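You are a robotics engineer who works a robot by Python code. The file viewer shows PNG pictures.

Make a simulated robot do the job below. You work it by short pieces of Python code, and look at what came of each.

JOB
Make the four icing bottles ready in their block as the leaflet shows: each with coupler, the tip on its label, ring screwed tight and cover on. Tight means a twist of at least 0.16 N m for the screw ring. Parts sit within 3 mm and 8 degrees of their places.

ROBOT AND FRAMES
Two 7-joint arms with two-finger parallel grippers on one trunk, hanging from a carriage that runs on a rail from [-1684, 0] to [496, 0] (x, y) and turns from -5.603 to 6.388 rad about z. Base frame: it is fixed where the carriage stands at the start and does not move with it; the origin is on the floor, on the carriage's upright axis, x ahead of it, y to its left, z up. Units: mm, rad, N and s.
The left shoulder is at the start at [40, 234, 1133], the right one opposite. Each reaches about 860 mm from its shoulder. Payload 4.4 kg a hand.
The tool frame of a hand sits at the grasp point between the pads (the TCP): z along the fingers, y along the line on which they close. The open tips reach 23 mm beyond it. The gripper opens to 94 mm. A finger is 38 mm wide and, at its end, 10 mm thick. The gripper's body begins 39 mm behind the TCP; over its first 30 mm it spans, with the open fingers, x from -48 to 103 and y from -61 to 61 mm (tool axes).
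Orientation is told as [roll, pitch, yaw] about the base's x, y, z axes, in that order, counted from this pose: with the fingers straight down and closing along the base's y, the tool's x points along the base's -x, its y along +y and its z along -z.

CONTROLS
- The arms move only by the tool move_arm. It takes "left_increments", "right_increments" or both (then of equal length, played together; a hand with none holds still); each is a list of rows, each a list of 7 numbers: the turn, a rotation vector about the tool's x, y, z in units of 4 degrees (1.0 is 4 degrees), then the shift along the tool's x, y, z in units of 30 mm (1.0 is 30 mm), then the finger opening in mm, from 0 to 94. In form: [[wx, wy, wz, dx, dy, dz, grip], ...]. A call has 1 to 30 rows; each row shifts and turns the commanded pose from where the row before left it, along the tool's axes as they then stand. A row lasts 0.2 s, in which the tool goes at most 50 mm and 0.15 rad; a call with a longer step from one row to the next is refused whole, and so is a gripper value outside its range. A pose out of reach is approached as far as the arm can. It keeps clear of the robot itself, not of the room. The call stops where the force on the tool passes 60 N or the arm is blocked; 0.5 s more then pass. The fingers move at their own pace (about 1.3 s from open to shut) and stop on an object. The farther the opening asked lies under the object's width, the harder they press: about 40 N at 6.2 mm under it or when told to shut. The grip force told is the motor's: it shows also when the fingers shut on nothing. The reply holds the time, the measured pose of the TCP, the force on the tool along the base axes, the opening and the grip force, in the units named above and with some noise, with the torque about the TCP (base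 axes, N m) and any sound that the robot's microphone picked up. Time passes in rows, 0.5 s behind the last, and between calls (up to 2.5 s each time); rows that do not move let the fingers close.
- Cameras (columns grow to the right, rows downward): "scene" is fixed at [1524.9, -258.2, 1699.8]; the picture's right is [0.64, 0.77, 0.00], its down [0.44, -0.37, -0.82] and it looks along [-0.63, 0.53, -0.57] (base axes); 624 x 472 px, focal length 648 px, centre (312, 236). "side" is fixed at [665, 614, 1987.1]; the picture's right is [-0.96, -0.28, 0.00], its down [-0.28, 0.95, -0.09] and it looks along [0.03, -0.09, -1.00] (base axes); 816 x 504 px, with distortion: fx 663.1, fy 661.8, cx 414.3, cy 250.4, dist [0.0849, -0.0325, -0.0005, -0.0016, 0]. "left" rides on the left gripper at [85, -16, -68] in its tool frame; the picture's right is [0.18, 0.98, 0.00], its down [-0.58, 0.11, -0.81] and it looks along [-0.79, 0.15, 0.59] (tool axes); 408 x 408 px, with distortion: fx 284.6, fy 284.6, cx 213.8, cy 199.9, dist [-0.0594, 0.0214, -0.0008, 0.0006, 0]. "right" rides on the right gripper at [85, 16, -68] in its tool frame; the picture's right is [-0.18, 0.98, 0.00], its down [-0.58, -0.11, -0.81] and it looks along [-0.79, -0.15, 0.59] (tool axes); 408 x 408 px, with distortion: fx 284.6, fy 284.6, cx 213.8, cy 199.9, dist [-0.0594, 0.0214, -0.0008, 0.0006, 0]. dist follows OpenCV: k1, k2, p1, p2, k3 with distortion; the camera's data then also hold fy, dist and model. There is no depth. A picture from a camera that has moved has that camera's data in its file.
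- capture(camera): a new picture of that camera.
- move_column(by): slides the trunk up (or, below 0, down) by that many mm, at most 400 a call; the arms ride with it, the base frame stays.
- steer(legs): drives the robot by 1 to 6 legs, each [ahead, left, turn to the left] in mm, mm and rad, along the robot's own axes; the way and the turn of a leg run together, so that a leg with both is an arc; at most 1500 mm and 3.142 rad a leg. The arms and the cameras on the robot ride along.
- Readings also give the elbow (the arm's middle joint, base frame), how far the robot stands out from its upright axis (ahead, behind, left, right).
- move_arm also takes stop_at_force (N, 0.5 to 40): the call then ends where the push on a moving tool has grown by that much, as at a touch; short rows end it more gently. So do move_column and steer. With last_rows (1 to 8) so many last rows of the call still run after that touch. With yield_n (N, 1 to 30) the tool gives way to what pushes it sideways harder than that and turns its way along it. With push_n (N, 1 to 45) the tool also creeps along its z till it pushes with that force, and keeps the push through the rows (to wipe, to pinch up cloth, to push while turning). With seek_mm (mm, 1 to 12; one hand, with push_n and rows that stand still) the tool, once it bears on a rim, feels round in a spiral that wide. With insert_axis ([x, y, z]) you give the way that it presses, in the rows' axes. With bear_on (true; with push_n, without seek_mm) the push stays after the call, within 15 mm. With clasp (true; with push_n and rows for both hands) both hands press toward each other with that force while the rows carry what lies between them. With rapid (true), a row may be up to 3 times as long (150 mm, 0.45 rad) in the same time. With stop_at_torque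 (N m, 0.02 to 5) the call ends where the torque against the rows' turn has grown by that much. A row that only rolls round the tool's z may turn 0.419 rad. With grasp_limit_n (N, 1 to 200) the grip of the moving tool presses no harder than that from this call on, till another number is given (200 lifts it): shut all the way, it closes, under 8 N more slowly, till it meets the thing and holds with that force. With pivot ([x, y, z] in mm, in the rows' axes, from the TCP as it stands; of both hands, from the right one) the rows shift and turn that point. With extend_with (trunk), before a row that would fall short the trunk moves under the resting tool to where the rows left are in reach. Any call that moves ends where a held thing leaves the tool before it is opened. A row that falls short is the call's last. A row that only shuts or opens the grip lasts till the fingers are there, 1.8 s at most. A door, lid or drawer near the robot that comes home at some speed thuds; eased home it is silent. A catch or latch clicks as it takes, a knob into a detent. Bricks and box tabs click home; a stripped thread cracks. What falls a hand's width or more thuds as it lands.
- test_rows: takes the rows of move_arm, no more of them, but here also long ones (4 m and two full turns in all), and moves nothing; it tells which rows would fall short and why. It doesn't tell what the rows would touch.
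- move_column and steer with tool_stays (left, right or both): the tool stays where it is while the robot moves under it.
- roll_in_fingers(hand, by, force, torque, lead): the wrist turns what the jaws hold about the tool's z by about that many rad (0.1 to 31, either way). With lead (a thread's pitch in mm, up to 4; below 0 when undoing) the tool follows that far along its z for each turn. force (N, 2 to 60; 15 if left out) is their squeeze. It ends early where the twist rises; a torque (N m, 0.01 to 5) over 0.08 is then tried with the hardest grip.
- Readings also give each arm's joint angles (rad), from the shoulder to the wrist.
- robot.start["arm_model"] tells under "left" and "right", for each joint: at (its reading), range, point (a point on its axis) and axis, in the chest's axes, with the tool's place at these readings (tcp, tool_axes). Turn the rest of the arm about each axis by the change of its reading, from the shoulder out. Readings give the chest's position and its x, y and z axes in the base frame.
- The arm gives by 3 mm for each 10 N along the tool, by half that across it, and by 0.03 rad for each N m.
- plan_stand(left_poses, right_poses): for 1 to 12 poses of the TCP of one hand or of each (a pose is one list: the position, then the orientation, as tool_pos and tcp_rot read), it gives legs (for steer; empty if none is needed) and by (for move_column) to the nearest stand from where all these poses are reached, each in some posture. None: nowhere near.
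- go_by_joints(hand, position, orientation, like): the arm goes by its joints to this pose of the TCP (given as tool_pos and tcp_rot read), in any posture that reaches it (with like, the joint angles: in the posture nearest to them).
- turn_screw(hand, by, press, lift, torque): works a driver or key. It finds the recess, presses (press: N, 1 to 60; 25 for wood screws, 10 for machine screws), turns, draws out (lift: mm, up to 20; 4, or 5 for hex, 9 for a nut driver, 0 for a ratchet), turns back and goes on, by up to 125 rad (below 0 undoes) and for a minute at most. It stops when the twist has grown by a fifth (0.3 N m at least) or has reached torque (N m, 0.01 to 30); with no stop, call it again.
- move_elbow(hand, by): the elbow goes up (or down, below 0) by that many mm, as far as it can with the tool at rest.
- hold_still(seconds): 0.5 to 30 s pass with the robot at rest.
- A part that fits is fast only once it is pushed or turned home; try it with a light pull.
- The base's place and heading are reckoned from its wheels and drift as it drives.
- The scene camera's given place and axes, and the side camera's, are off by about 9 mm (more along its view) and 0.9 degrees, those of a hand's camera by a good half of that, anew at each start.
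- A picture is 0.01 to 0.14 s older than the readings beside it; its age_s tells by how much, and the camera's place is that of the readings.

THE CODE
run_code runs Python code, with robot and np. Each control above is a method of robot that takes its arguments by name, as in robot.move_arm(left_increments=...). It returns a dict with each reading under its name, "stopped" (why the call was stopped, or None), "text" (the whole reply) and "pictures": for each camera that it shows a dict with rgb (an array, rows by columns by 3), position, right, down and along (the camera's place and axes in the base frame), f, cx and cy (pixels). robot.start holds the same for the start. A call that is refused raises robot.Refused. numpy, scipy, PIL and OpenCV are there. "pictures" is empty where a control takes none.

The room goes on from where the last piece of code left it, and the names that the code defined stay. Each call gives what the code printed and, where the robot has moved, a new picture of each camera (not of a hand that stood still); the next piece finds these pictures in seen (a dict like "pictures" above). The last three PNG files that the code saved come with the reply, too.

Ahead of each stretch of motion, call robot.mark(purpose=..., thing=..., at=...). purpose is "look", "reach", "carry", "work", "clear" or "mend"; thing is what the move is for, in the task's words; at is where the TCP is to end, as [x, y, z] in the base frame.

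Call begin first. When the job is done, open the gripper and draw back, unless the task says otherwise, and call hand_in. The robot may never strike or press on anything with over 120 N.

Request:
begin()

```text
The code runs in /workdir/runs/start0.
clock: 0.0
left_tool_pos: [386.1, 512.8, 1099.6]
left_tcp_rot: [0.0, 0.0, 0.0]
left_force: [0.3, -0.4, 0.0]
left_torque: [0.0, 0.03, -0.01]
left_grip_width: 94.1
left_finger_force: 0.0
left_joint angles: [0.0, 1.822, 0.159, 1.892, 1.861, -1.639, 0.351]
left_elbow: [71.3, 594.0, 1230.6]
right_tool_pos: [587.6, 62.0, 1157.0]
right_tcp_rot: [0.001, 0.0, 0.0]
right_force: [0.1, 0.8, -0.5]
right_torque: [-0.01, -0.01, -0.01]
right_grip_width: 94.1
right_finger_force: 0.0
right_joint angles: [1.778, -0.04, -1.325, 0.963, -1.531, 1.881, -2.105]
right_elbow: [402.7, -188.3, 1215.8]
trunk travel left (down, up): [-350.0, 420.0]
robot x, y, heading: [0.1, -1.6, -0.002]
stands out: [641.0, 94.0, 670.0, 294.0]
chest position: [0.1, -0.9, 1132.8]
chest axes: [[1.0, 0.0, 0.0], [0.0, 1.0, 0.0], [0.0, 0.0, 1.0]]
at 0 s; pictures: scene, right, left, side
```

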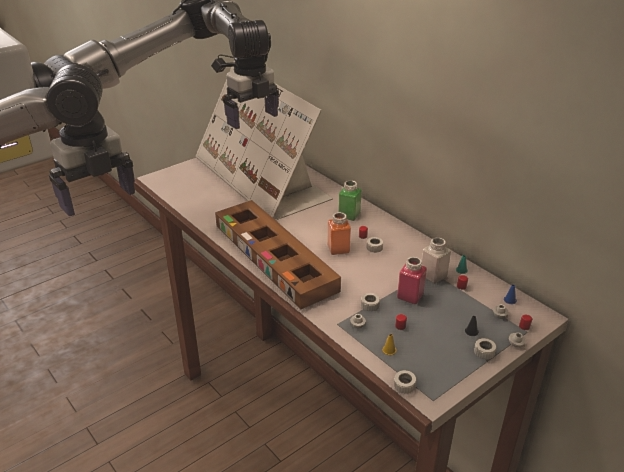

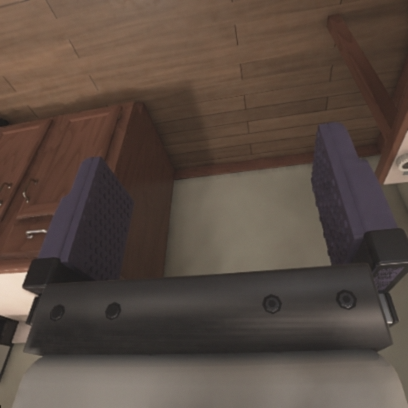

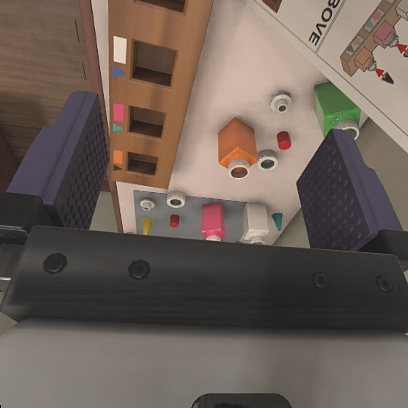

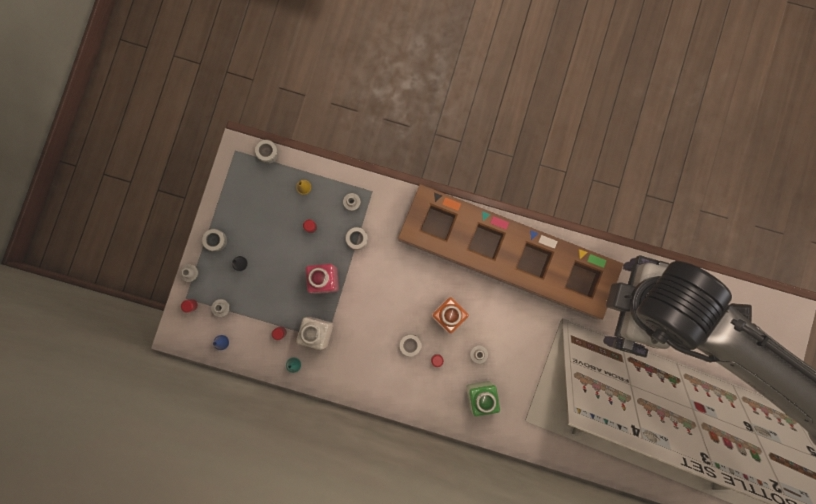

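```python
import cv2, numpy as np
from PIL import Image
S=robot.start
print(S.keys())
for k,v in S['pictures'].items():
    print(k,{a:(b if a!='rgb' else b.shape) for a,b in v.items()})
print(S['arm_model'])
def crop(img,x0,y0,x1,y1,s,name):
    c=img[y0:y1,x0:x1]
    c=cv2.resize(c,None,fx=s,fy=s,interpolation=cv2.INTER_CUBIC)
    Image.fromarray(c).save(name)
P=S['pictures']
crop(P['scene']['rgb'],180,70,340,230,6,'a.png')
crop(P['side']['rgb'],540,310,816,504,4,'b.png')
crop(P['side']['rgb'],140,110,640,440,3,'c.png')
```

```text
dict_keys(['stopped', 'text', 'clock', 'left_tool_pos', 'left_tcp_rot', 'left_force', 'left_torque', 'left_grip_width', 'left_finger_force', 'left_joint angles', 'left_elbow', 'right_tool_pos', 'right_tcp_rot', 'right_force', 'right_torque', 'right_grip_width', 'right_finger_force', 'right_joint angles', 'right_elbow', 'trunk travel left (down, up)', 'robot x, y, heading', 'stands out', 'chest position', 'chest axes', 'pictures', 'arm_model'])
scene {'position': array([1524.9, -258.2, 1699.8]), 'right': array([0.64  , 0.7684, 0.    ]), 'down': array([ 0.4394, -0.366 , -0.8203]), 'along': array([-0.6303,  0.525 , -0.5719]), 'f': 648.4, 'cx': 312.0, 'cy': 236.0, 'age_s': 0.103, 'rgb': (472, 624, 3)}
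right {'position': array([ 503.1,   77.2, 1225.3]), 'right': array([0.1864, 0.9824, 0.0014]), 'down': array([ 0.5816, -0.1115,  0.8059]), 'along': array([ 0.7918, -0.1494, -0.5922]), 'f': 284.6, 'cx': 213.8, 'cy': 199.9, 'fy': 284.6, 'dist': array([-0.0594,  0.0214, -0.0008,  0.0006,  0.    ]), 'model': 'radial', 'age_s': 0.039, 'rgb': (408, 408, 3)}
left {'position': array([ 301.3,  495.1, 1169.5]), 'right': array([-1.845e-01,  9.828e-01,  2.000e-04]), 'down': array([0.5802, 0.1087, 0.8071]), 'along': array([ 0.7933,  0.1491, -0.5903]), 'f': 284.6, 'cx': 213.8, 'cy': 199.9, 'fy': 284.6, 'dist': array([-0.0594,  0.0214, -0.0008,  0.0006,  0.    ]), 'model': 'radial', 'age_s': 0.018, 'rgb': (408, 408, 3)}
side {'position': array([ 665. ,  614. , 1987.1]), 'right': array([-0.9586, -0.2848,  0.    ]), 'down': array([-0.2835,  0.9543, -0.0947]), 'along': array([ 0.027 , -0.0908, -0.9955]), 'f': 663.1, 'cx': 414.3, 'cy': 250.4, 'fy': 661.8, 'dist': array([ 0.0849, -0.0325, -0.0005, -0.0016,  0.    ]), 'model': 'radial', 'age_s': 0.105, 'rgb': (504, 816, 3)}
{'left': {'at': [0.00017, 1.82282, 0.1597, 1.89176, 1.8607, -1.63852, 0.35168], 'range': [[-1.15192, 2.96706], [-0.40143, 2.56563], [-2.56563, 2.56563], [0.03491, 2.51327], [-2.86234, 2.86234], [-2.00713, 2.00713], [-3.00197, 3.00197]], 'point': [[40.0, 161.4, 0.0], [40.0, 234.4, 0.0], [40.0, 343.2, 28.0], [70.8, 595.8, 98.2], [178.2, 588.4, 114.2], [385.5, 512.4, 129.2], [385.5, 512.4, 74.2]], 'axis': [[0.0, -1.0, 0.0], [1.0, 0.0, 0.0003], [0.0001, -0.9684, -0.2493], [0.1592, 0.2462, -0.9561], [-0.9369, 0.3431, -0.0676], [-0.3439, -0.939, -0.0001], [-0.0001, -0.0001, 1.0]], 'slides': [False, False, False, False, False, False, False], 'tcp': [385.5, 512.5, -32.8], 'tool_axes': [[-1.0, -0.0005, -0.0001], [-0.0005, 1.0, 0.0001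], [0.0001, 0.0001, -1.0]]}, 'right': {'at': [1.77884, -0.04049, -1.32523, 0.96377, -1.53013, 1.88216, -2.10539], 'range': [[-1.15192, 2.96706], [-0.40143, 2.56563], [-2.56563, 2.56563], [0.03491, 2.51327], [-2.86234, 2.86234], [-2.00713, 2.00713], [-3.00197, 3.00197]], 'point': [[40.0, -161.4, 0.0], [40.0, -234.3, 0.0], [149.8, -229.8, 23.2], [403.4, -188.9, 84.5], [480.6, -119.8, 117.6], [587.9, 61.5, 185.4], [587.9, 61.5, 130.4]], 'axis': [[0.0, -1.0, 0.0], [0.2065, 0.0, -0.9785], [0.9776, 0.0405, 0.2063], [-0.1906, -0.2429, 0.9511], [0.4849, 0.8192, 0.3064], [-0.8606, 0.5093, 0.0003], [-0.0002, 0.0001, -1.0]], 'slides': [False, False, False, False, False, False, False], 'tcp': [587.8, 61.5, 23.4], 'tool_axes': [[-1.0, -0.0002, 0.0002], [-0.0002, 1.0, 0.0001], [-0.0002, 0.0001, -1.0]]}}
at 0 s; pictures: a.png, b.png, c.png
```

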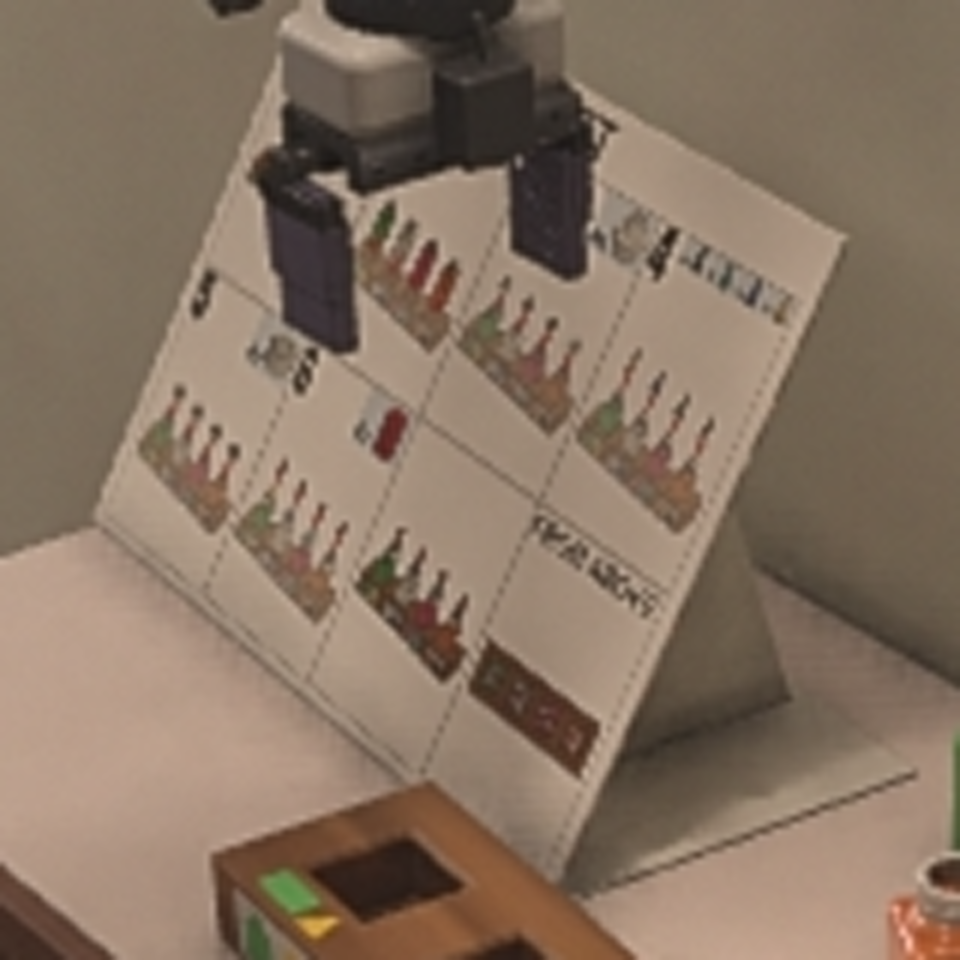

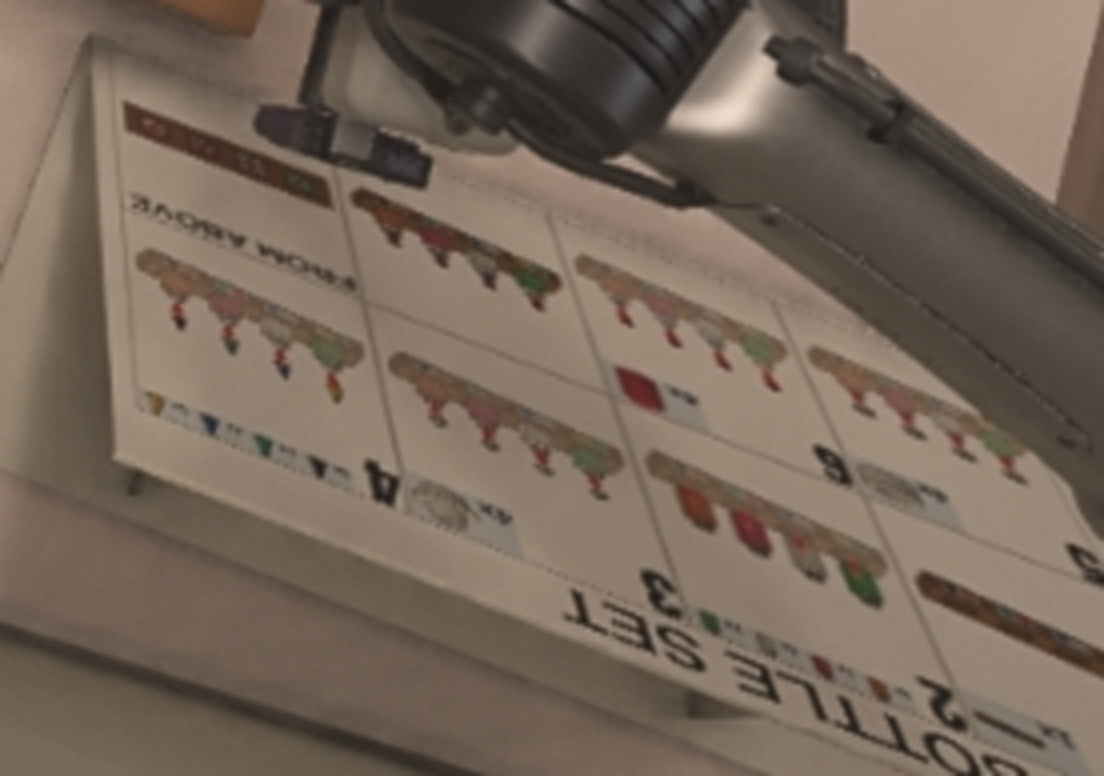

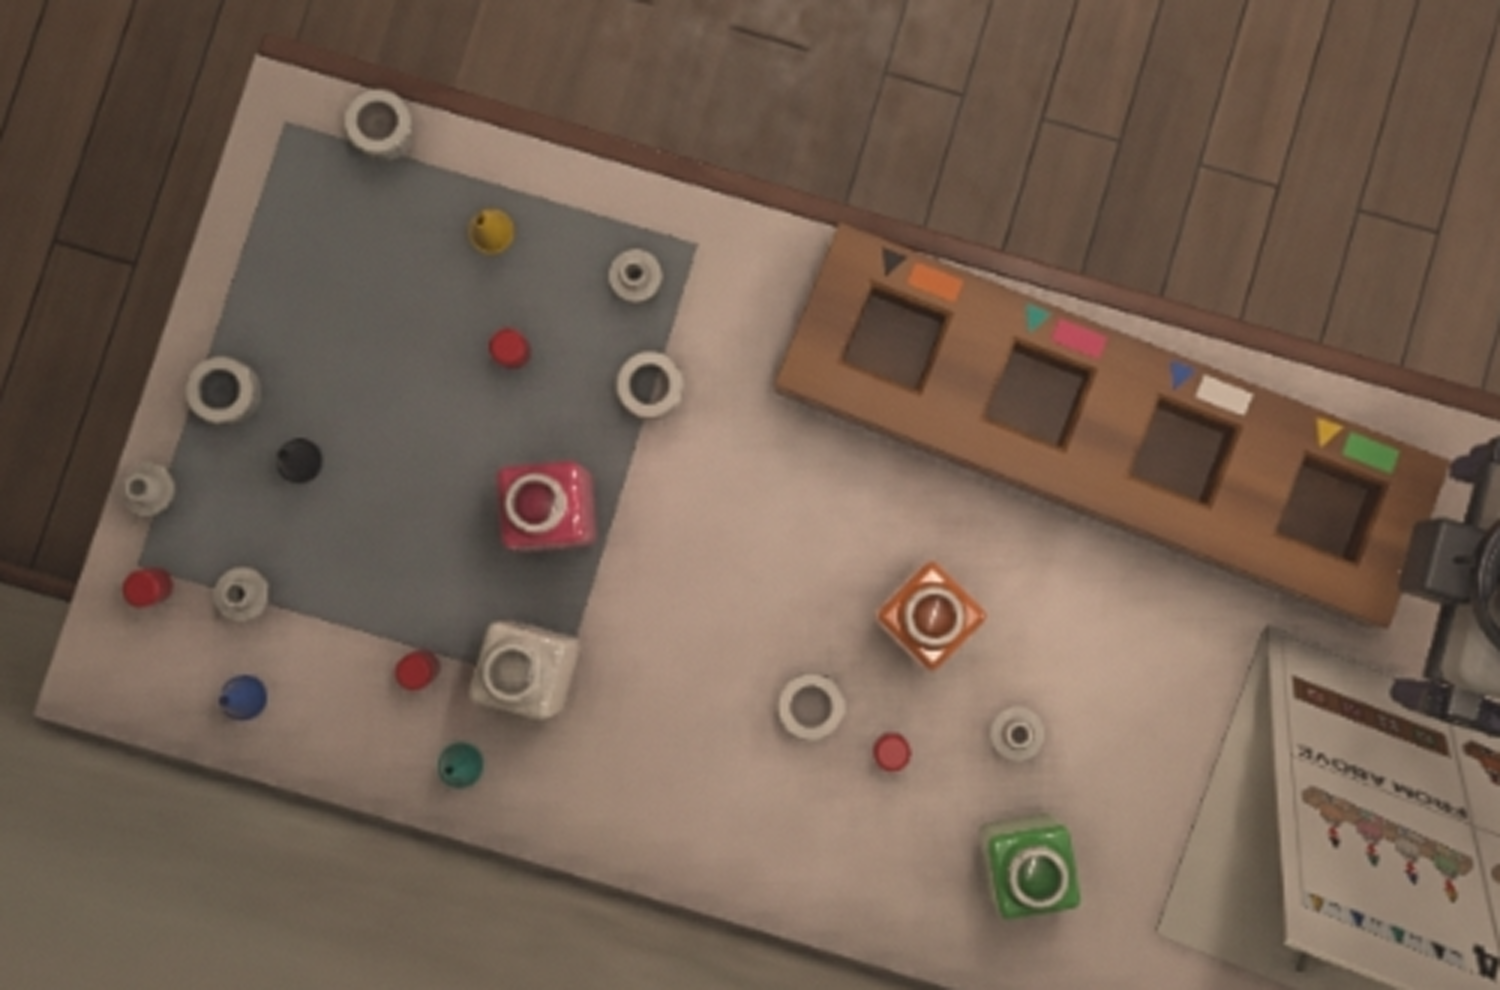

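```python
def avg(cam,n=8):
    ims=[];p=None
    for i in range(n):
        r=robot.capture(camera=cam); p=r['pictures'][cam]; ims.append(p['rgb'].astype(np.float32))
    q=dict(p); q['rgb']=np.clip(np.mean(ims,0),0,255).astype(np.uint8); q['f32']=np.mean(ims,0)
    return q
A={c:avg(c,10) for c in ['scene','side','left']}
def crop(img,x0,y0,x1,y1,s,name,gain=1.0):
    c=img[y0:y1,x0:x1].astype(np.float32)*gain
    c=cv2.resize(c,None,fx=s,fy=s,interpolation=cv2.INTER_LANCZOS4)
    Image.fromarray(np.clip(c,0,255).astype(np.uint8)).save(name)
crop(A['scene']['f32'],200,165,400,315,7,'a.png',1.3)
crop(A['scene']['f32'],330,220,580,410,6,'b.png',1.3)
crop(A['left']['f32'],80,0,408,260,4,'c.png',1.2)
print(robot.capture(camera='side')['text'])
```

```text
taken
at 0 s; pictures: a.png, b.png, c.png
```

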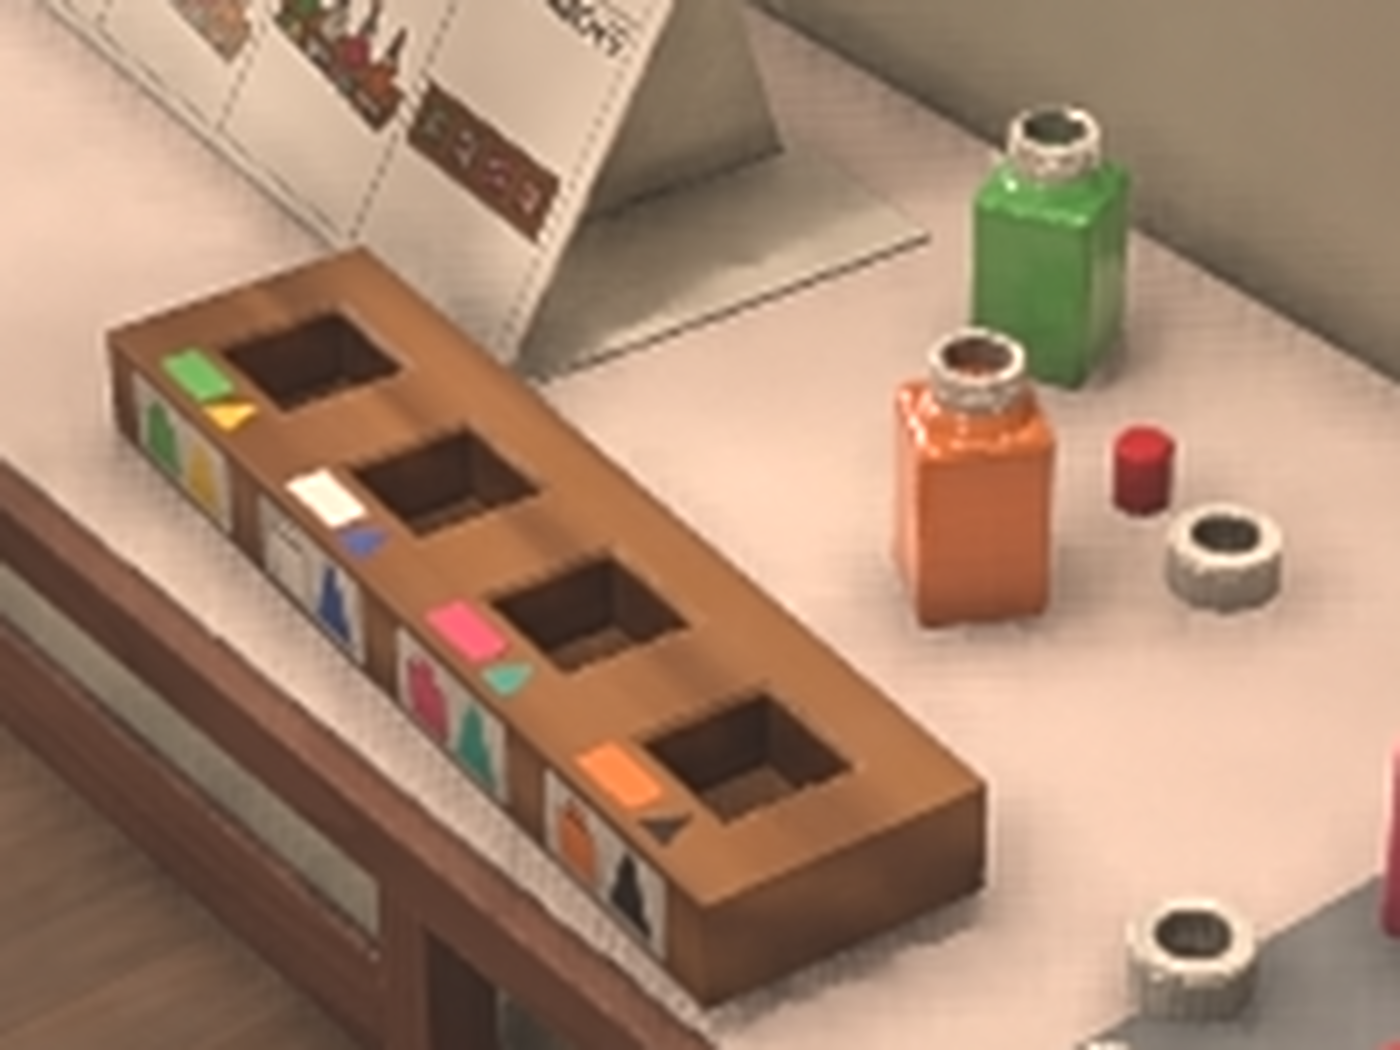

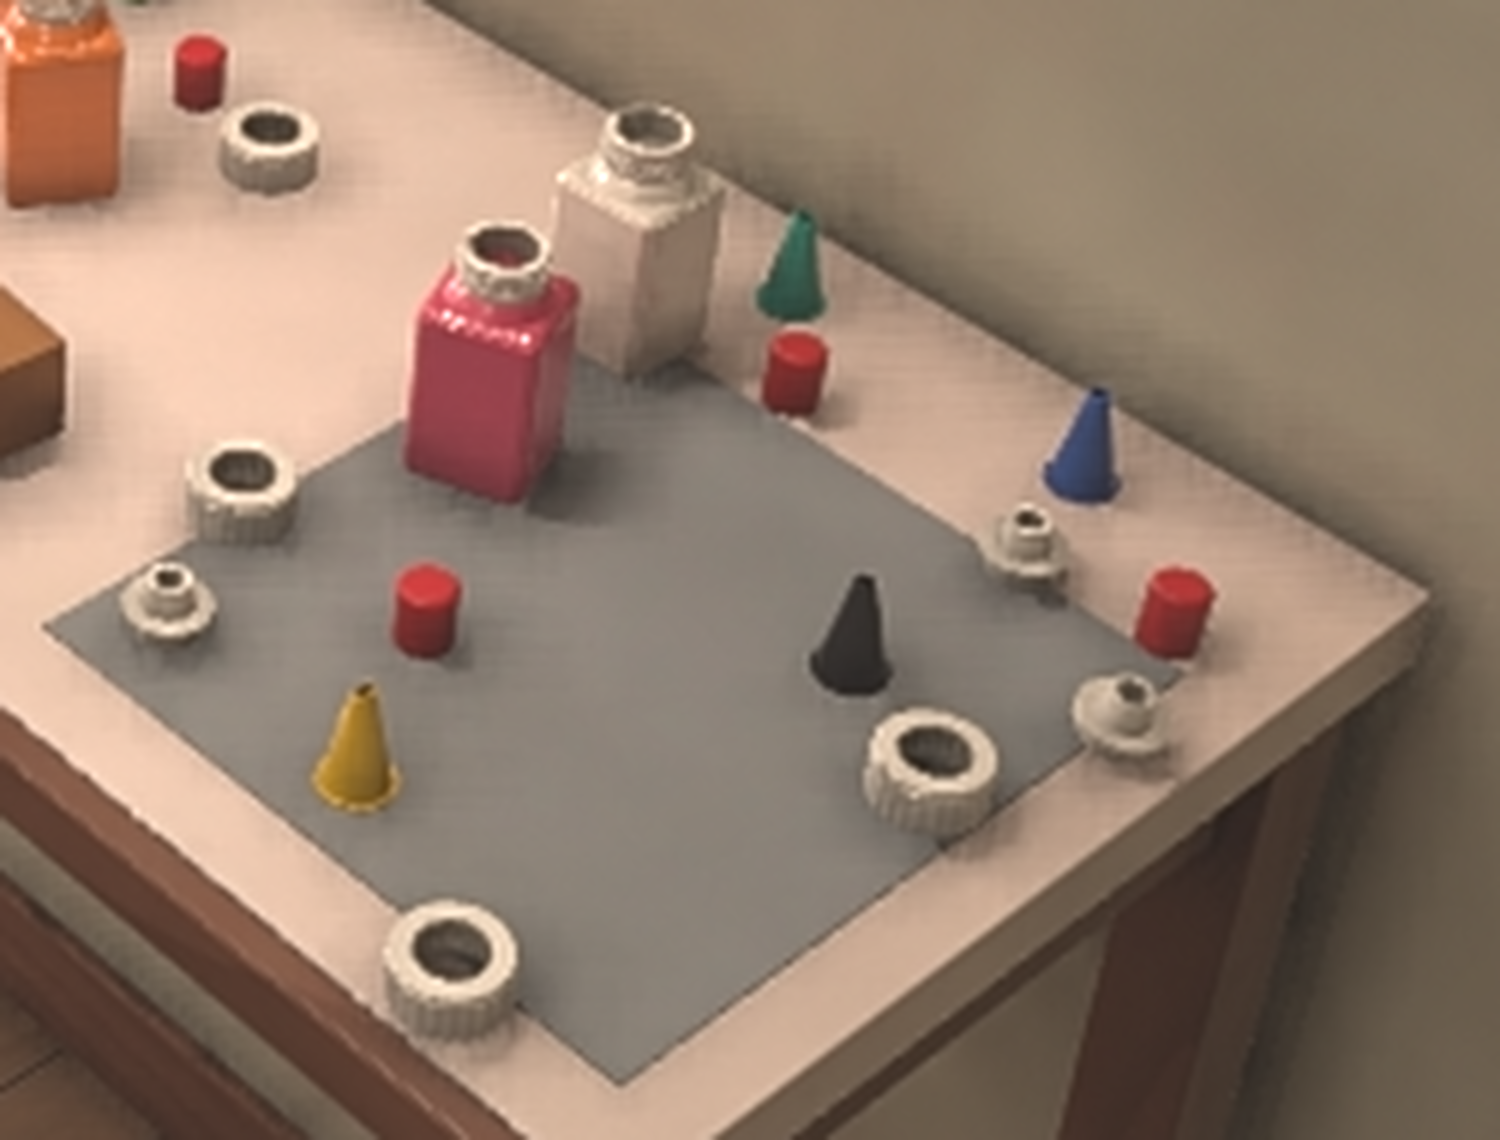

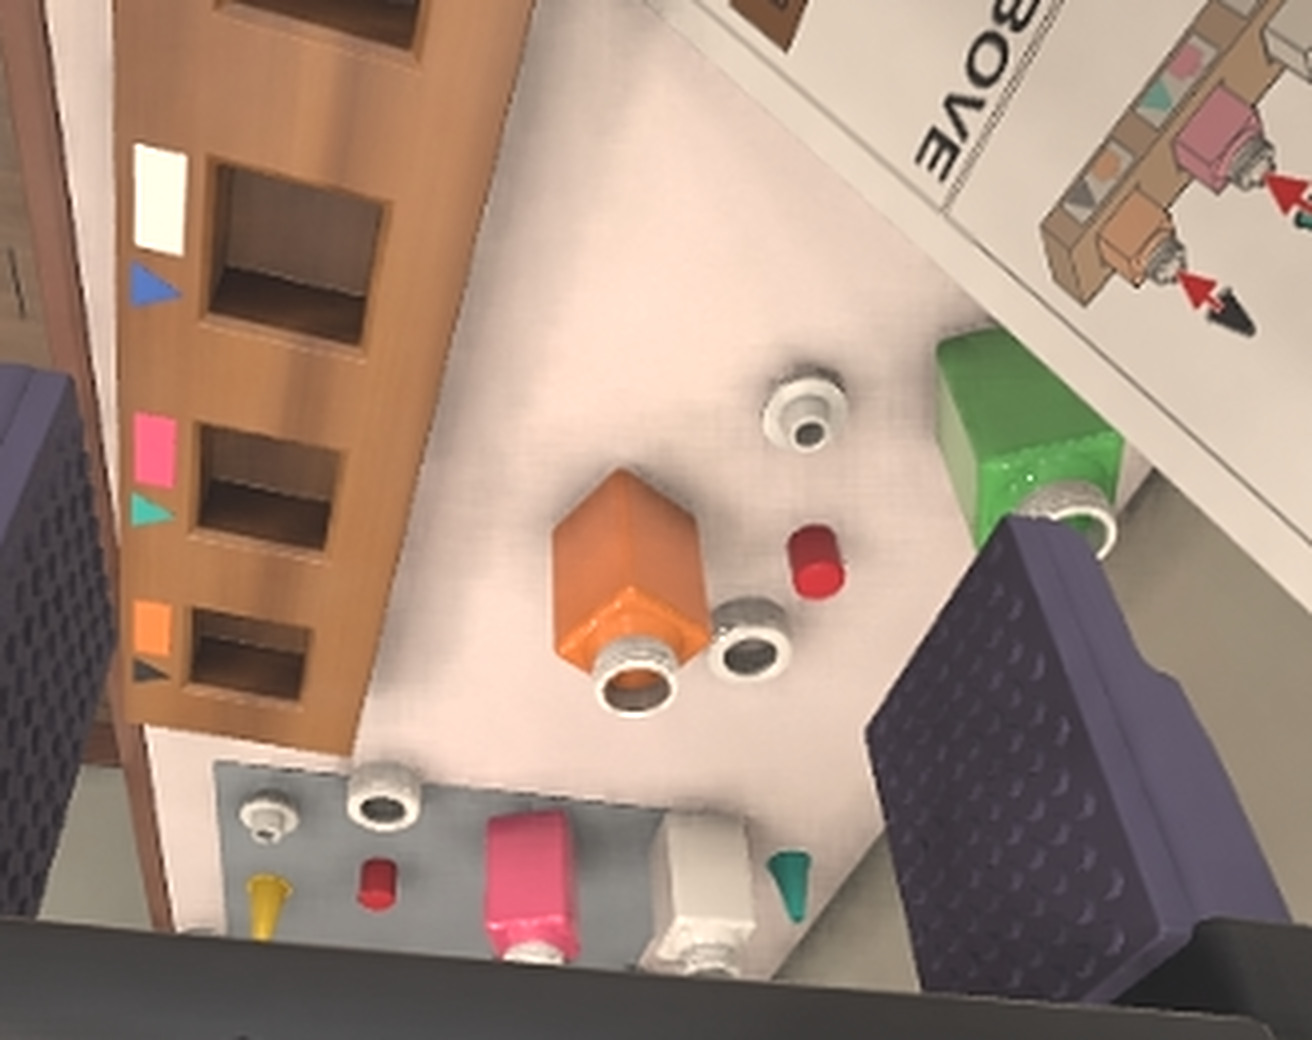

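```python
def Rcam(p): 
    R=np.array([p['right'],p['down'],p['along']],float)
    U,_,Vt=np.linalg.svd(R); return U@Vt
def Kd(p):
    return np.array([[p['f'],0,p['cx']],[0,p.get('fy',p['f']),p['cy']],[0,0,1.]]), np.array(p.get('dist',np.zeros(5)),float)
def proj(p,X):
    X=np.atleast_2d(np.array(X,float)); K,d=Kd(p)
    Y=(X-p['position'])@Rcam(p).T
    uv,_=cv2.projectPoints(Y.reshape(-1,1,3),np.zeros(3),np.zeros(3),K,d)
    return uv.reshape(-1,2)
def ray(p,uv):
    K,d=Kd(p)
    n=cv2.undistortPointsIter(np.array(uv,float).reshape(-1,1,2),K,d,None,None,(3,50,1e-9)).reshape(-1,2)
    v=np.c_[n,np.ones(len(n))]@Rcam(p)
    return v/np.linalg.norm(v,axis=1,keepdims=True)
def onz(p,uv,z):
    v=ray(p,uv); t=(z-p['position'][2])/v[:,2]
    return p['position']+v*t[:,None]
def tri(obs):
    Am=np.zeros((3,3));b=np.zeros(3)
    for p,uv in obs:
        v=ray(p,uv)[0]; M=np.eye(3)-np.outer(v,v); Am+=M; b+=M@p['position']
    X=np.linalg.solve(Am,b)
    return X,[np.round(proj(p,X)[0]-uv,1) for p,uv in obs]
def un(x0,y0,s): return lambda u,v:np.array([x0+(u+.5)/s-.5,y0+(v+.5)/s-.5])
sa=un(200,165,7); sb=un(330,220,6); lc=un(80,0,4); sd=un(140,110,3)
sc,si,le=A['scene'],A['side'],A['left']
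pts={
'tabFR':[(sc,np.array([431,421.5])),(si,sd(257,55))],
'tabBR':[(sc,sb(1428,595)),(si,sd(36,714))],
'matFL':[(sc,sb(43,627)),(si,sd(697,243)),(le,lc(215,762))],
'matFR':[(sc,sb(620,1085)),(si,sd(286,122))],
'blkFR':[(sc,sa(706,908)),(si,sd(838,226))],
'blkBR':[(sc,sa(985,781)),(si,sd(777,384)),(le,lc(351,755))],
'blkFL':[(sc,sa(108,333)),(si,sd(1447,459))],
'blkBL':[(sc,sa(362,246)),(si,sd(1391,626))],
'orange':[(sc,sa(978,355)),(si,sd(934,616)),(le,lc(636,687))],
'green':[(sc,sa(1055,128)),(si,sd(1039,877))],
'pink':[(sc,sb(504,245)),(si,sd(535,503))],
'white':[(sc,sb(649,128)),(si,sd(510,672))],
'ring1':[(sc,sa(1225,534)),(si,sd(811,707)),(le,lc(749,653))],
'ring2':[(sc,sb(242,468)),(si,sd(649,384)),(le,lc(383,808))],
'ring3':[(sc,sb(451,947)),(si,sd(377,122))],
'ring4':[(sc,sb(933,749)),(si,sd(219,389))],
'cov1':[(sc,sa(1144,444)),(si,sd(892,752)),(le,lc(818,580))],
'cov2':[(sc,sb(428,584)),(si,sd(508,348)),(le,lc(377,899))],
'cov3':[(sc,sb(799,347)),(si,sd(413,671))],
'cov4':[(sc,sb(1180,587)),(si,sd(142,588))],
'cpl1':[(si,sd(1019,735)),(le,lc(809,432))],
'cpl2':[(sc,sb(168,577)),(si,sd(633,273)),(le,lc(268,833))],
'cpl3':[(sc,sb(1029,518)),(si,sd(236,594))],
'cpl4':[(sc,sb(1132,691)),(si,sd(140,487))],
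'yellow':[(sc,sb(366,688)),(si,sd(481,219))],
'black':[(sc,sb(865,579)),(si,sd(284,458))],
'blue':[(sc,sb(1100,394)),(si,sd(226,700))],
'teal':[(sc,sb(805,214)),(si,sd(449,770))],
}
for k,o in pts.items():
    X,e=tri(o); print(k,np.round(X,1),e)
# leaflet rectification
src=np.float32([un(180,70,6)(*q) for q in [(290,45),(848,238),(560,893),(95,520)]])
H=cv2.getPerspectiveTransform(src,np.float32([[0,0],[1400,0],[1400,1000],[0,1000]]))
Image.fromarray(np.clip(cv2.warpPerspective(A['scene']['f32']*1.4,H,(1400,1000),flags=cv2.INTER_LANCZOS4),0,255).astype(np.uint8)).save('a.png')
c=cv2.resize(A['side']['f32'][310:504,540:816]*1.6,None,fx=5,fy=5,interpolation=cv2.INTER_LANCZOS4)[::-1,::-1]
Image.fromarray(np.clip(c,0,255).astype(np.uint8)).save('b.png')
```

```text
tabFR [1089.6  382.7  785.1] [array([3.3, 0. ]), array([ 2.9, -1.2])]
tabBR [1091.1  801.   784.9] [array([ 1.5, -0.2]), array([ 1.7, -0.7])]
matFL [801.3 416.  792.7] [array([ 2.1, -0.6]), array([ 1.6, -2.9]), array([ 1.1, -0.8])]
matFR [1060.4  418.5  787.4] [array([2.5, 0. ]), array([ 2.3, -1. ])]
blkFR [717.7 390.3 829.6] [array([2.7, 0.3]), array([ 2.8, -1.6])]
blkBR [727.7 489.4 835.3] [array([ 1.7, -0.4]), array([ 1.5, -3. ]), array([ 1.6, -0.7])]
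blkFL [341.1 422.7 832.1] [array([2. , 0.5]), array([ 2.6, -1.6])]
blkBL [347.6 526.  830.9] [array([1.4, 0.3]), array([ 1.9, -1.1])]
orange [605.1 593.6 884.9] [array([1.3, 0.1]), array([ 1.5, -3.1]), array([ 2.5, -0.2])]
green [509.7 716.1 882.7] [array([1.3, 0.1]), array([ 1.8, -1. ])]
pink [832.5 599.5 884.2] [array([ 1.9, -0. ]), array([ 2.1, -1. ])]
white [817.7 692.  884.2] [array([ 1.8, -0.1]), array([ 2.1, -1. ])]
ring1 [655.2 664.1 808.1] [array([1.4, 0.1]), array([ 1.5, -2.9]), array([ 2. , -0.2])]
ring2 [801.1 508.5 812.2] [array([ 1.8, -0.2]), array([ 2. , -2.9]), array([ 1.5, -0.3])]
ring3 [1001.8  405.5  807.3] [array([2.8, 0.1]), array([ 2.6, -1.2])]
ring4 [1042.   586.7  808. ] [array([ 2.2, -0.1]), array([ 2.3, -0.9])]
cov1 [602.8 675.7 812.7] [array([1.3, 0.1]), array([ 1.3, -2.8]), array([ 2. , -0.3])]
cov2 [887.3 511.9 816.5] [array([ 1.9, -0.5]), array([ 1.7, -3.1]), array([ 1.4, -0.6])]
cov3 [882.1 712.6 811.8] [array([ 1.7, -0.1]), array([ 2. , -0.9])]
cov4 [1047.5  711.1  810.2] [array([ 1.7, -0.2]), array([ 1.9, -0.8])]
cpl1 [536.7 647.1 807.7] [array([-0.4, -2.2]), array([ 2.6, -0.4])]
cpl2 [829.1 447.6 816.3] [array([ 2.3, -0.5]), array([ 2. , -3.1]), array([ 1.2, -0.7])]
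cpl3 [994.1 699.  812. ] [array([ 1.7, -0.2]), array([ 1.9, -0.8])]
cpl4 [1067.5  655.5  810.5] [array([ 1.7, -0.1]), array([ 1.8, -0.7])]
yellow [920.5 447.8 830.2] [array([2.2, 0.1]), array([ 2.2, -1.1])]
black [987.8 615.  827.6] [array([ 2. , -0.1]), array([ 2.1, -0.9])]
blue [977.1 757.6 825.8] [array([ 1.3, -0.1]), array([ 1.5, -0.7])]
teal [842.8 759.5 827.6] [array([ 1.3, -0.1]), array([ 1.6, -0.8])]
at 0 s; pictures: a.png, b.png
```

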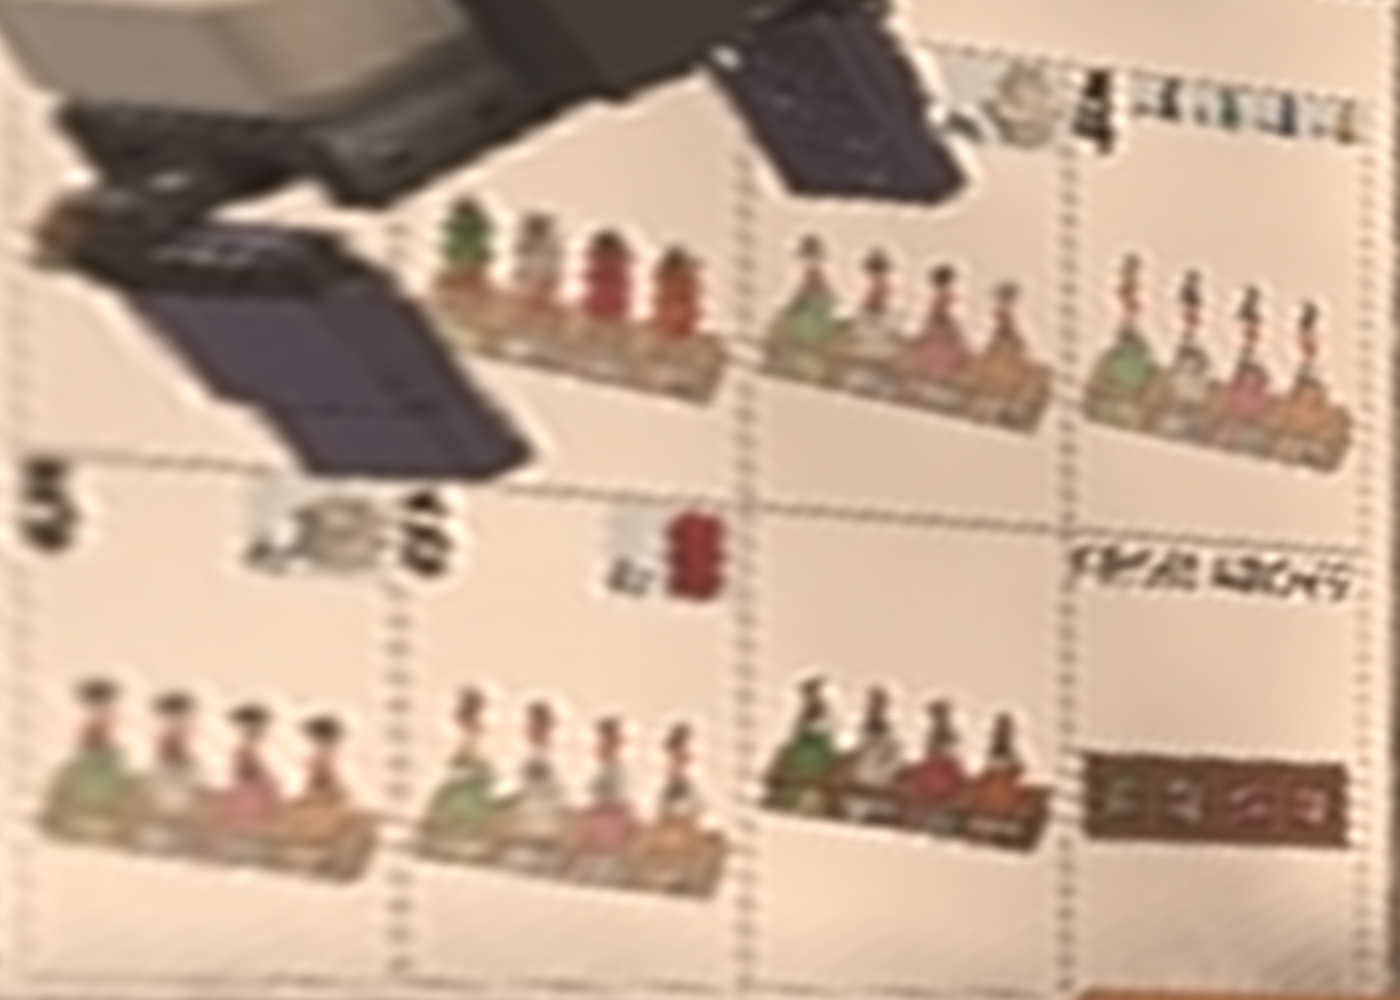

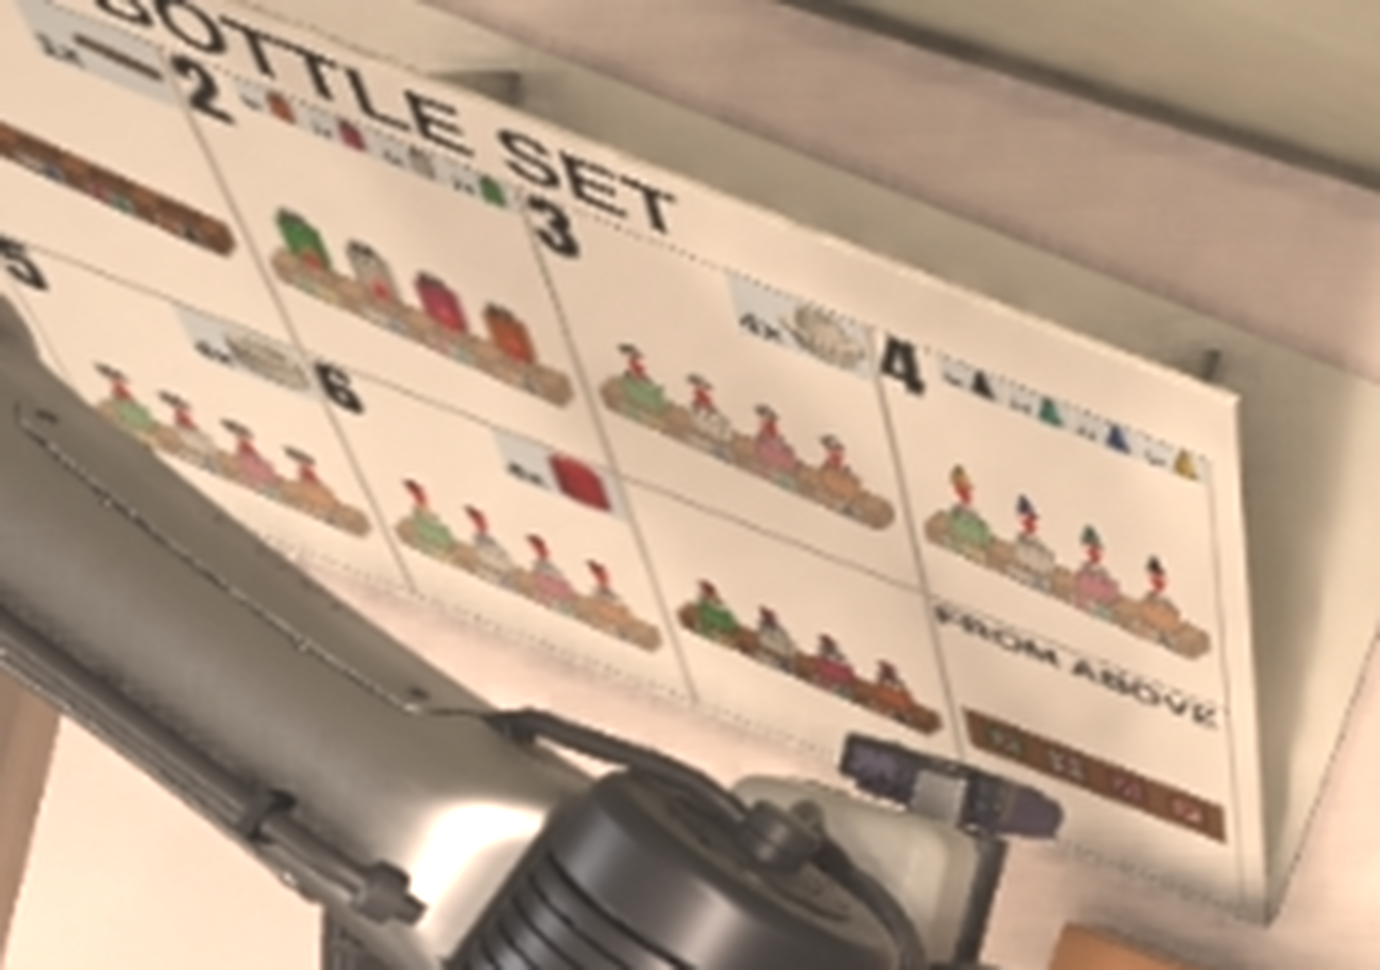

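```python
from scipy.spatial.transform import Rotation as Rot
from scipy.optimize import least_squares
s6=un(180,70,6); s4=un(540,310,4)
for n,o in {'leafTR':[(sc,s6(848,238)),(si,s4(114,458))],'leafBR':[(sc,s6(560,893)),(si,s4(90,38))],'baseBR':[(sc,s6(916,773)),(si,sd(1159,929))]}.items():
    print(n,*tri(o))
print('leafBL',onz(sc,s6(95,520),787),'leafTL',onz(sc,s6(290,45),1040), 'tabFL',onz(sc,[137,178],786))
r=robot.capture(camera='right'); print(r.keys()); 
for i in range(4): 
    r=robot.capture(camera='right'); print(r['pictures']['right']['position'],r['pictures']['right']['along'])
AM=S['arm_model']
def fk(q,arm='right'):
    m=AM[arm]; R=np.eye(3); t=np.zeros(3); P=[]
    for i in range(7):
        a=np.array(m['axis'][i]); a=a/np.linalg.norm(a); p=np.array(m['point'][i])
        P.append(R@p+t)
        Ri=Rot.from_rotvec(a*(q[i]-m['at'][i])).as_matrix()
        t=R@(p-Ri@p)+t; R=R@Ri
    return R@np.array(m['tcp'])+t, R@np.array(m['tool_axes']).T, np.array(P)
for q4 in [0.035,0.1,0.2,0.3,0.4,0.5,0.7,1.0]:
    q=np.array(AM['right']['at']); q[3]=q4; _,_,Pj=fk(q); print(q4,np.linalg.norm(Pj[5]-Pj[1]))
poses=[[977,757,820,0,0,1.1],[1047,711,820,0,0,1.1],[1067,655,820,0,0,1.1],[388,470,900,0,0,1.48],[388,470,1000,0,0,1.48],[660,445,900,0,0,1.48],[1001,405,820,0,0,1.0],[510,716,860,0,0,1.6]]
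print(robot.plan_stand(right_poses=poses))
print(robot.plan_stand(left_poses=poses))
```

```text
leafTR [ 418.15640608  695.86524674 1054.29366469] [array([1.3, 0.2]), array([ 2.1, -1.1])]
leafBR [408.14252405 546.50351119 796.26390583] [array([1. , 0.2]), array([ 1.3, -0.8])]
baseBR [421.89725773 734.07066317 788.68884066] [array([0.8, 0.1]), array([ 1.1, -0.6])]
leafBL [[-24.41618618 578.75954645 787.        ]] leafTL [[  64.16019178  658.20681488 1040.        ]] tabFL [[-19.17420823 384.02927818 786.        ]]
dict_keys(['stopped', 'text', 'taken', 'pictures'])
[ 503.1   77.2 1225.3] [ 0.7918 -0.1494 -0.5922]
[ 503.1   77.2 1225.3] [ 0.7918 -0.1494 -0.5922]
[ 503.1   77.2 1225.3] [ 0.7918 -0.1494 -0.5922]
[ 503.1   77.2 1225.3] [ 0.7918 -0.1494 -0.5922]
0.035 701.0272095201708
0.1 702.291860150898
0.2 702.795920133365
0.3 701.5518525677553
0.4 698.5628123300378
0.5 693.8363807635405
0.7 679.2236970997659
1.0 644.7158090921512
{'stopped': None, 'text': 'legs: None\nby: None', 'legs': None, 'by': None, 'pictures': {}}
{'stopped': None, 'text': 'legs: [[492.5, -0.1, 0.0], [0.0, 0.0, -0.524]]\nby: -200.0', 'legs': [[492.5, -0.1, 0.0], [0.0, 0.0, -0.524]], 'by': -200.0, 'pictures': {}}
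at 0 s; pictures: scene, side
```

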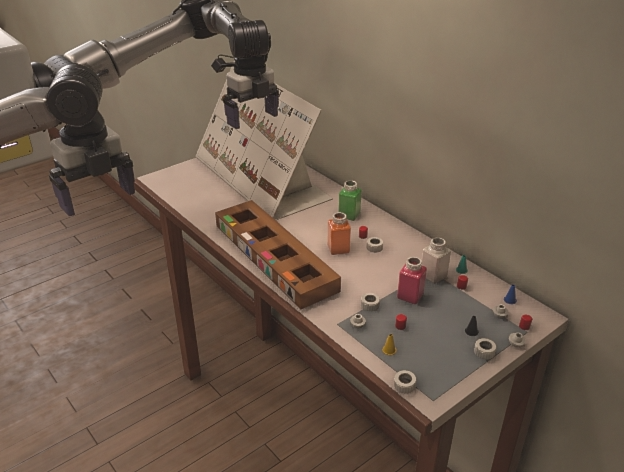

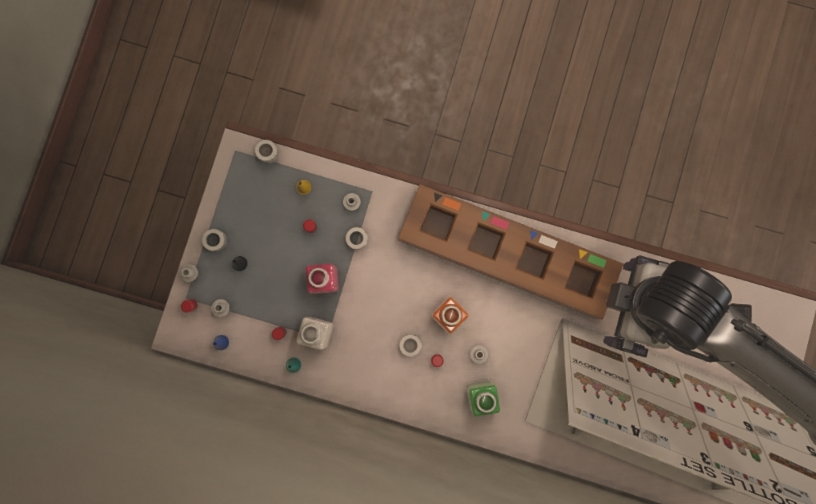

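```python
R0=np.diag([-1.,1,-1])
def Rt(yaw,roll=0,pitch=0): return Rot.from_euler('xyz',[roll,pitch,yaw]).as_matrix()@R0
def ik(X,R,q0,base,head,zc,arm='right'):
    Rb=Rot.from_euler('z',head).as_matrix(); c=np.array([base[0],base[1],zc])
    Xl=Rb.T@(np.array(X)-c); Rl=Rb.T@R
    rg=np.array(AM[arm]['range']); mid=rg.mean(1); hw=(rg[:,1]-rg[:,0])/2
    def f(q):
        t,Rq,_=fk(q,arm)
        return np.r_[(t-Xl),300*Rot.from_matrix(Rq@Rl.T).as_rotvec(),0.5*(q-q0)]
    s=least_squares(f,np.clip(q0,rg[:,0]+.01,rg[:,1]-.01),bounds=(rg[:,0],rg[:,1]))
    t,Rq,Pj=fk(s.x,arm)
    return s.x,np.linalg.norm(s.fun[:6]),Rb@Pj[3]+c
q0=np.array(AM['right']['at'])
for head,zc in [(2.0,1070),(2.1,1133),(2.1,1070),(2.2,1133),(2.2,1070)]:
    print('head',head,zc)
    for X,yaw in [([977,757,812],1.48),([1047,711,812],1.48),([1067,655,812],1.48),([388,470,900],1.48),([388,470,1000],1.48),([660,445,900],1.48),([1001,405,812],1.48),([510,716,860],1.6)]:
        q,e,el=ik(X,Rt(yaw),q0,(494,0),head,zc); print(X,np.round(q,2),round(e,1),np.round(el))
```

```text
head 2.0 1070
[977, 757, 812] [ 1.29  1.2  -1.45  0.79 -1.57  1.38 -3.  ] 23.4 [ 933.  418. 1029.]
[1047, 711, 812] [ 1.17  1.38 -1.36  0.94 -1.57  1.35 -3.  ] 36.4 [ 980.  371. 1037.]
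[1067, 655, 812] [ 0.4   1.51 -0.6   1.11 -1.57  1.35 -3.  ] 25.5 [1013.  325. 1042.]
[388, 470, 900] [ 1.42  0.56 -1.4   1.93 -1.66  1.7  -1.27] 0.0 [ 711.  506. 1024.]
[388, 470, 1000] [ 1.6   0.55 -1.35  1.89 -1.47  1.79 -1.26] 0.0 [ 704.  509. 1088.]
[660, 445, 900] [ 1.49  1.39 -1.52  2.41 -1.6   1.57 -1.6 ] 0.0 [ 979.  374. 1064.]
[1001, 405, 812] [ 1.53  2.17 -1.84  2.03 -1.69  1.28 -2.75] 0.0 [1065.   99. 1070.]
[510, 716, 860] [ 1.42  0.69 -1.44  1.21 -1.69  1.57 -2.22] 0.0 [ 757.  501. 1027.]
head 2.1 1133
[977, 757, 812] [ 0.92  1.3  -1.16  0.81 -1.57  1.27 -3.  ] 26.8 [ 926.  425. 1065.]
[1047, 711, 812] [ 0.34  1.43 -0.64  0.95 -1.57  1.22 -3.  ] 41.3 [ 970.  380. 1076.]
[1067, 655, 812] [ 2.16  1.68 -2.57  1.12 -1.5   1.16 -3.  ] 32.3 [1001.  338. 1098.]
[388, 470, 900] [ 1.29  0.69 -1.44  1.99 -1.78  1.62 -1.24] 0.0 [ 711.  518. 1053.]
[388, 470, 1000] [ 1.48  0.69 -1.38  2.01 -1.57  1.73 -1.21] 0.0 [ 706.  527. 1112.]
[660, 445, 900] [ 1.4   1.53 -1.67  2.44 -1.78  1.41 -1.59] 0.0 [ 975.  381. 1122.]
[1001, 405, 812] [ 1.43  2.23 -2.02  1.97 -1.72  1.02 -2.76] 0.0 [1051.  133. 1148.]
[510, 716, 860] [ 1.32  0.83 -1.46  1.29 -1.71  1.45 -2.18] 0.0 [ 762.  513. 1067.]
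head 2.1 1070
[977, 757, 812] [ 1.11  1.36 -1.27  0.86 -1.57  1.38 -3.  ] 20.1 [ 935.  422. 1030.]
[1047, 711, 812] [ 0.28  1.5  -0.47  0.99 -1.57  1.34 -3.  ] 36.2 [ 979.  373. 1039.]
[1067, 655, 812] [ 1.94  1.71 -2.16  1.16 -1.57  1.33 -3.  ] 27.7 [1008.  327. 1045.]
[388, 470, 900] [ 1.41  0.69 -1.4   2.02 -1.65  1.69 -1.22] 0.0 [ 708.  525. 1026.]
[388, 470, 1000] [ 1.61  0.68 -1.34  1.98 -1.44  1.79 -1.2 ] 0.0 [ 701.  527. 1088.]
[660, 445, 900] [ 1.53  1.55 -1.56  2.47 -1.6   1.55 -1.6 ] 0.0 [ 979.  375. 1069.]
[1001, 405, 812] [ 1.55  2.33 -1.86  2.04 -1.7   1.29 -2.8 ] 0.0 [1047.   95. 1067.]
[510, 716, 860] [ 1.4   0.85 -1.43  1.34 -1.68  1.56 -2.17] 0.0 [ 768.  515. 1030.]
head 2.2 1133
[977, 757, 812] [ 0.36  1.4  -0.61  0.87 -1.57  1.26 -3.  ] 25.9 [ 926.  428. 1068.]
[1047, 711, 812] [ 2.18  1.7  -2.57  1.01 -1.49  1.16 -3.  ] 43.9 [ 968.  382. 1094.]
[1067, 655, 812] [ 1.93  1.83 -2.27  1.14 -1.57  1.19 -3.  ] 35.8 [ 994.  337. 1089.]
[388, 470, 900] [ 1.29  0.83 -1.44  2.08 -1.77  1.6  -1.18] 0.0 [ 708.  536. 1060.]
[388, 470, 1000] [ 1.49  0.83 -1.38  2.1  -1.55  1.71 -1.16] 0.0 [ 703.  543. 1116.]
[660, 445, 900] [ 1.44  1.69 -1.74  2.5  -1.8   1.38 -1.59] 0.0 [ 973.  378. 1130.]
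[1001, 405, 812] [ 1.45  2.38 -2.05  1.96 -1.71  1.02 -2.82] 0.0 [1033.  131. 1149.]
[510, 716, 860] [ 1.31  1.   -1.48  1.4  -1.69  1.42 -2.14] 0.0 [ 770.  525. 1076.]
head 2.2 1070
[977, 757, 812] [ 0.36  1.48 -0.52  0.91 -1.57  1.38 -3.  ] 19.7 [ 935.  424. 1032.]
[1047, 711, 812] [ 1.98  1.72 -2.19  1.04 -1.57  1.33 -3.  ] 38.6 [ 974.  375. 1042.]
[1067, 655, 812] [ 1.71  1.85 -1.94  1.2  -1.57  1.32 -3.  ] 32.2 [1001.  327. 1048.]
[388, 470, 900] [ 1.41  0.83 -1.4   2.1  -1.64  1.67 -1.16] 0.0 [ 706.  541. 1032.]
[388, 470, 1000] [ 1.62  0.81 -1.35  2.06 -1.42  1.78 -1.15] 0.0 [ 698.  544. 1090.]
[660, 445, 900] [ 1.69  1.72 -1.71  2.51 -1.59  1.57 -1.63] 4.1 [ 977.  371. 1063.]
[1001, 405, 812] [ 1.57  2.49 -1.86  2.03 -1.7   1.31 -2.87] 0.0 [1027.   91. 1063.]
[510, 716, 860] [ 1.4   1.02 -1.45  1.44 -1.66  1.54 -2.13] 0.0 [ 776.  526. 1036.]
at 0 s; pictures: none, as the robot has not moved
```

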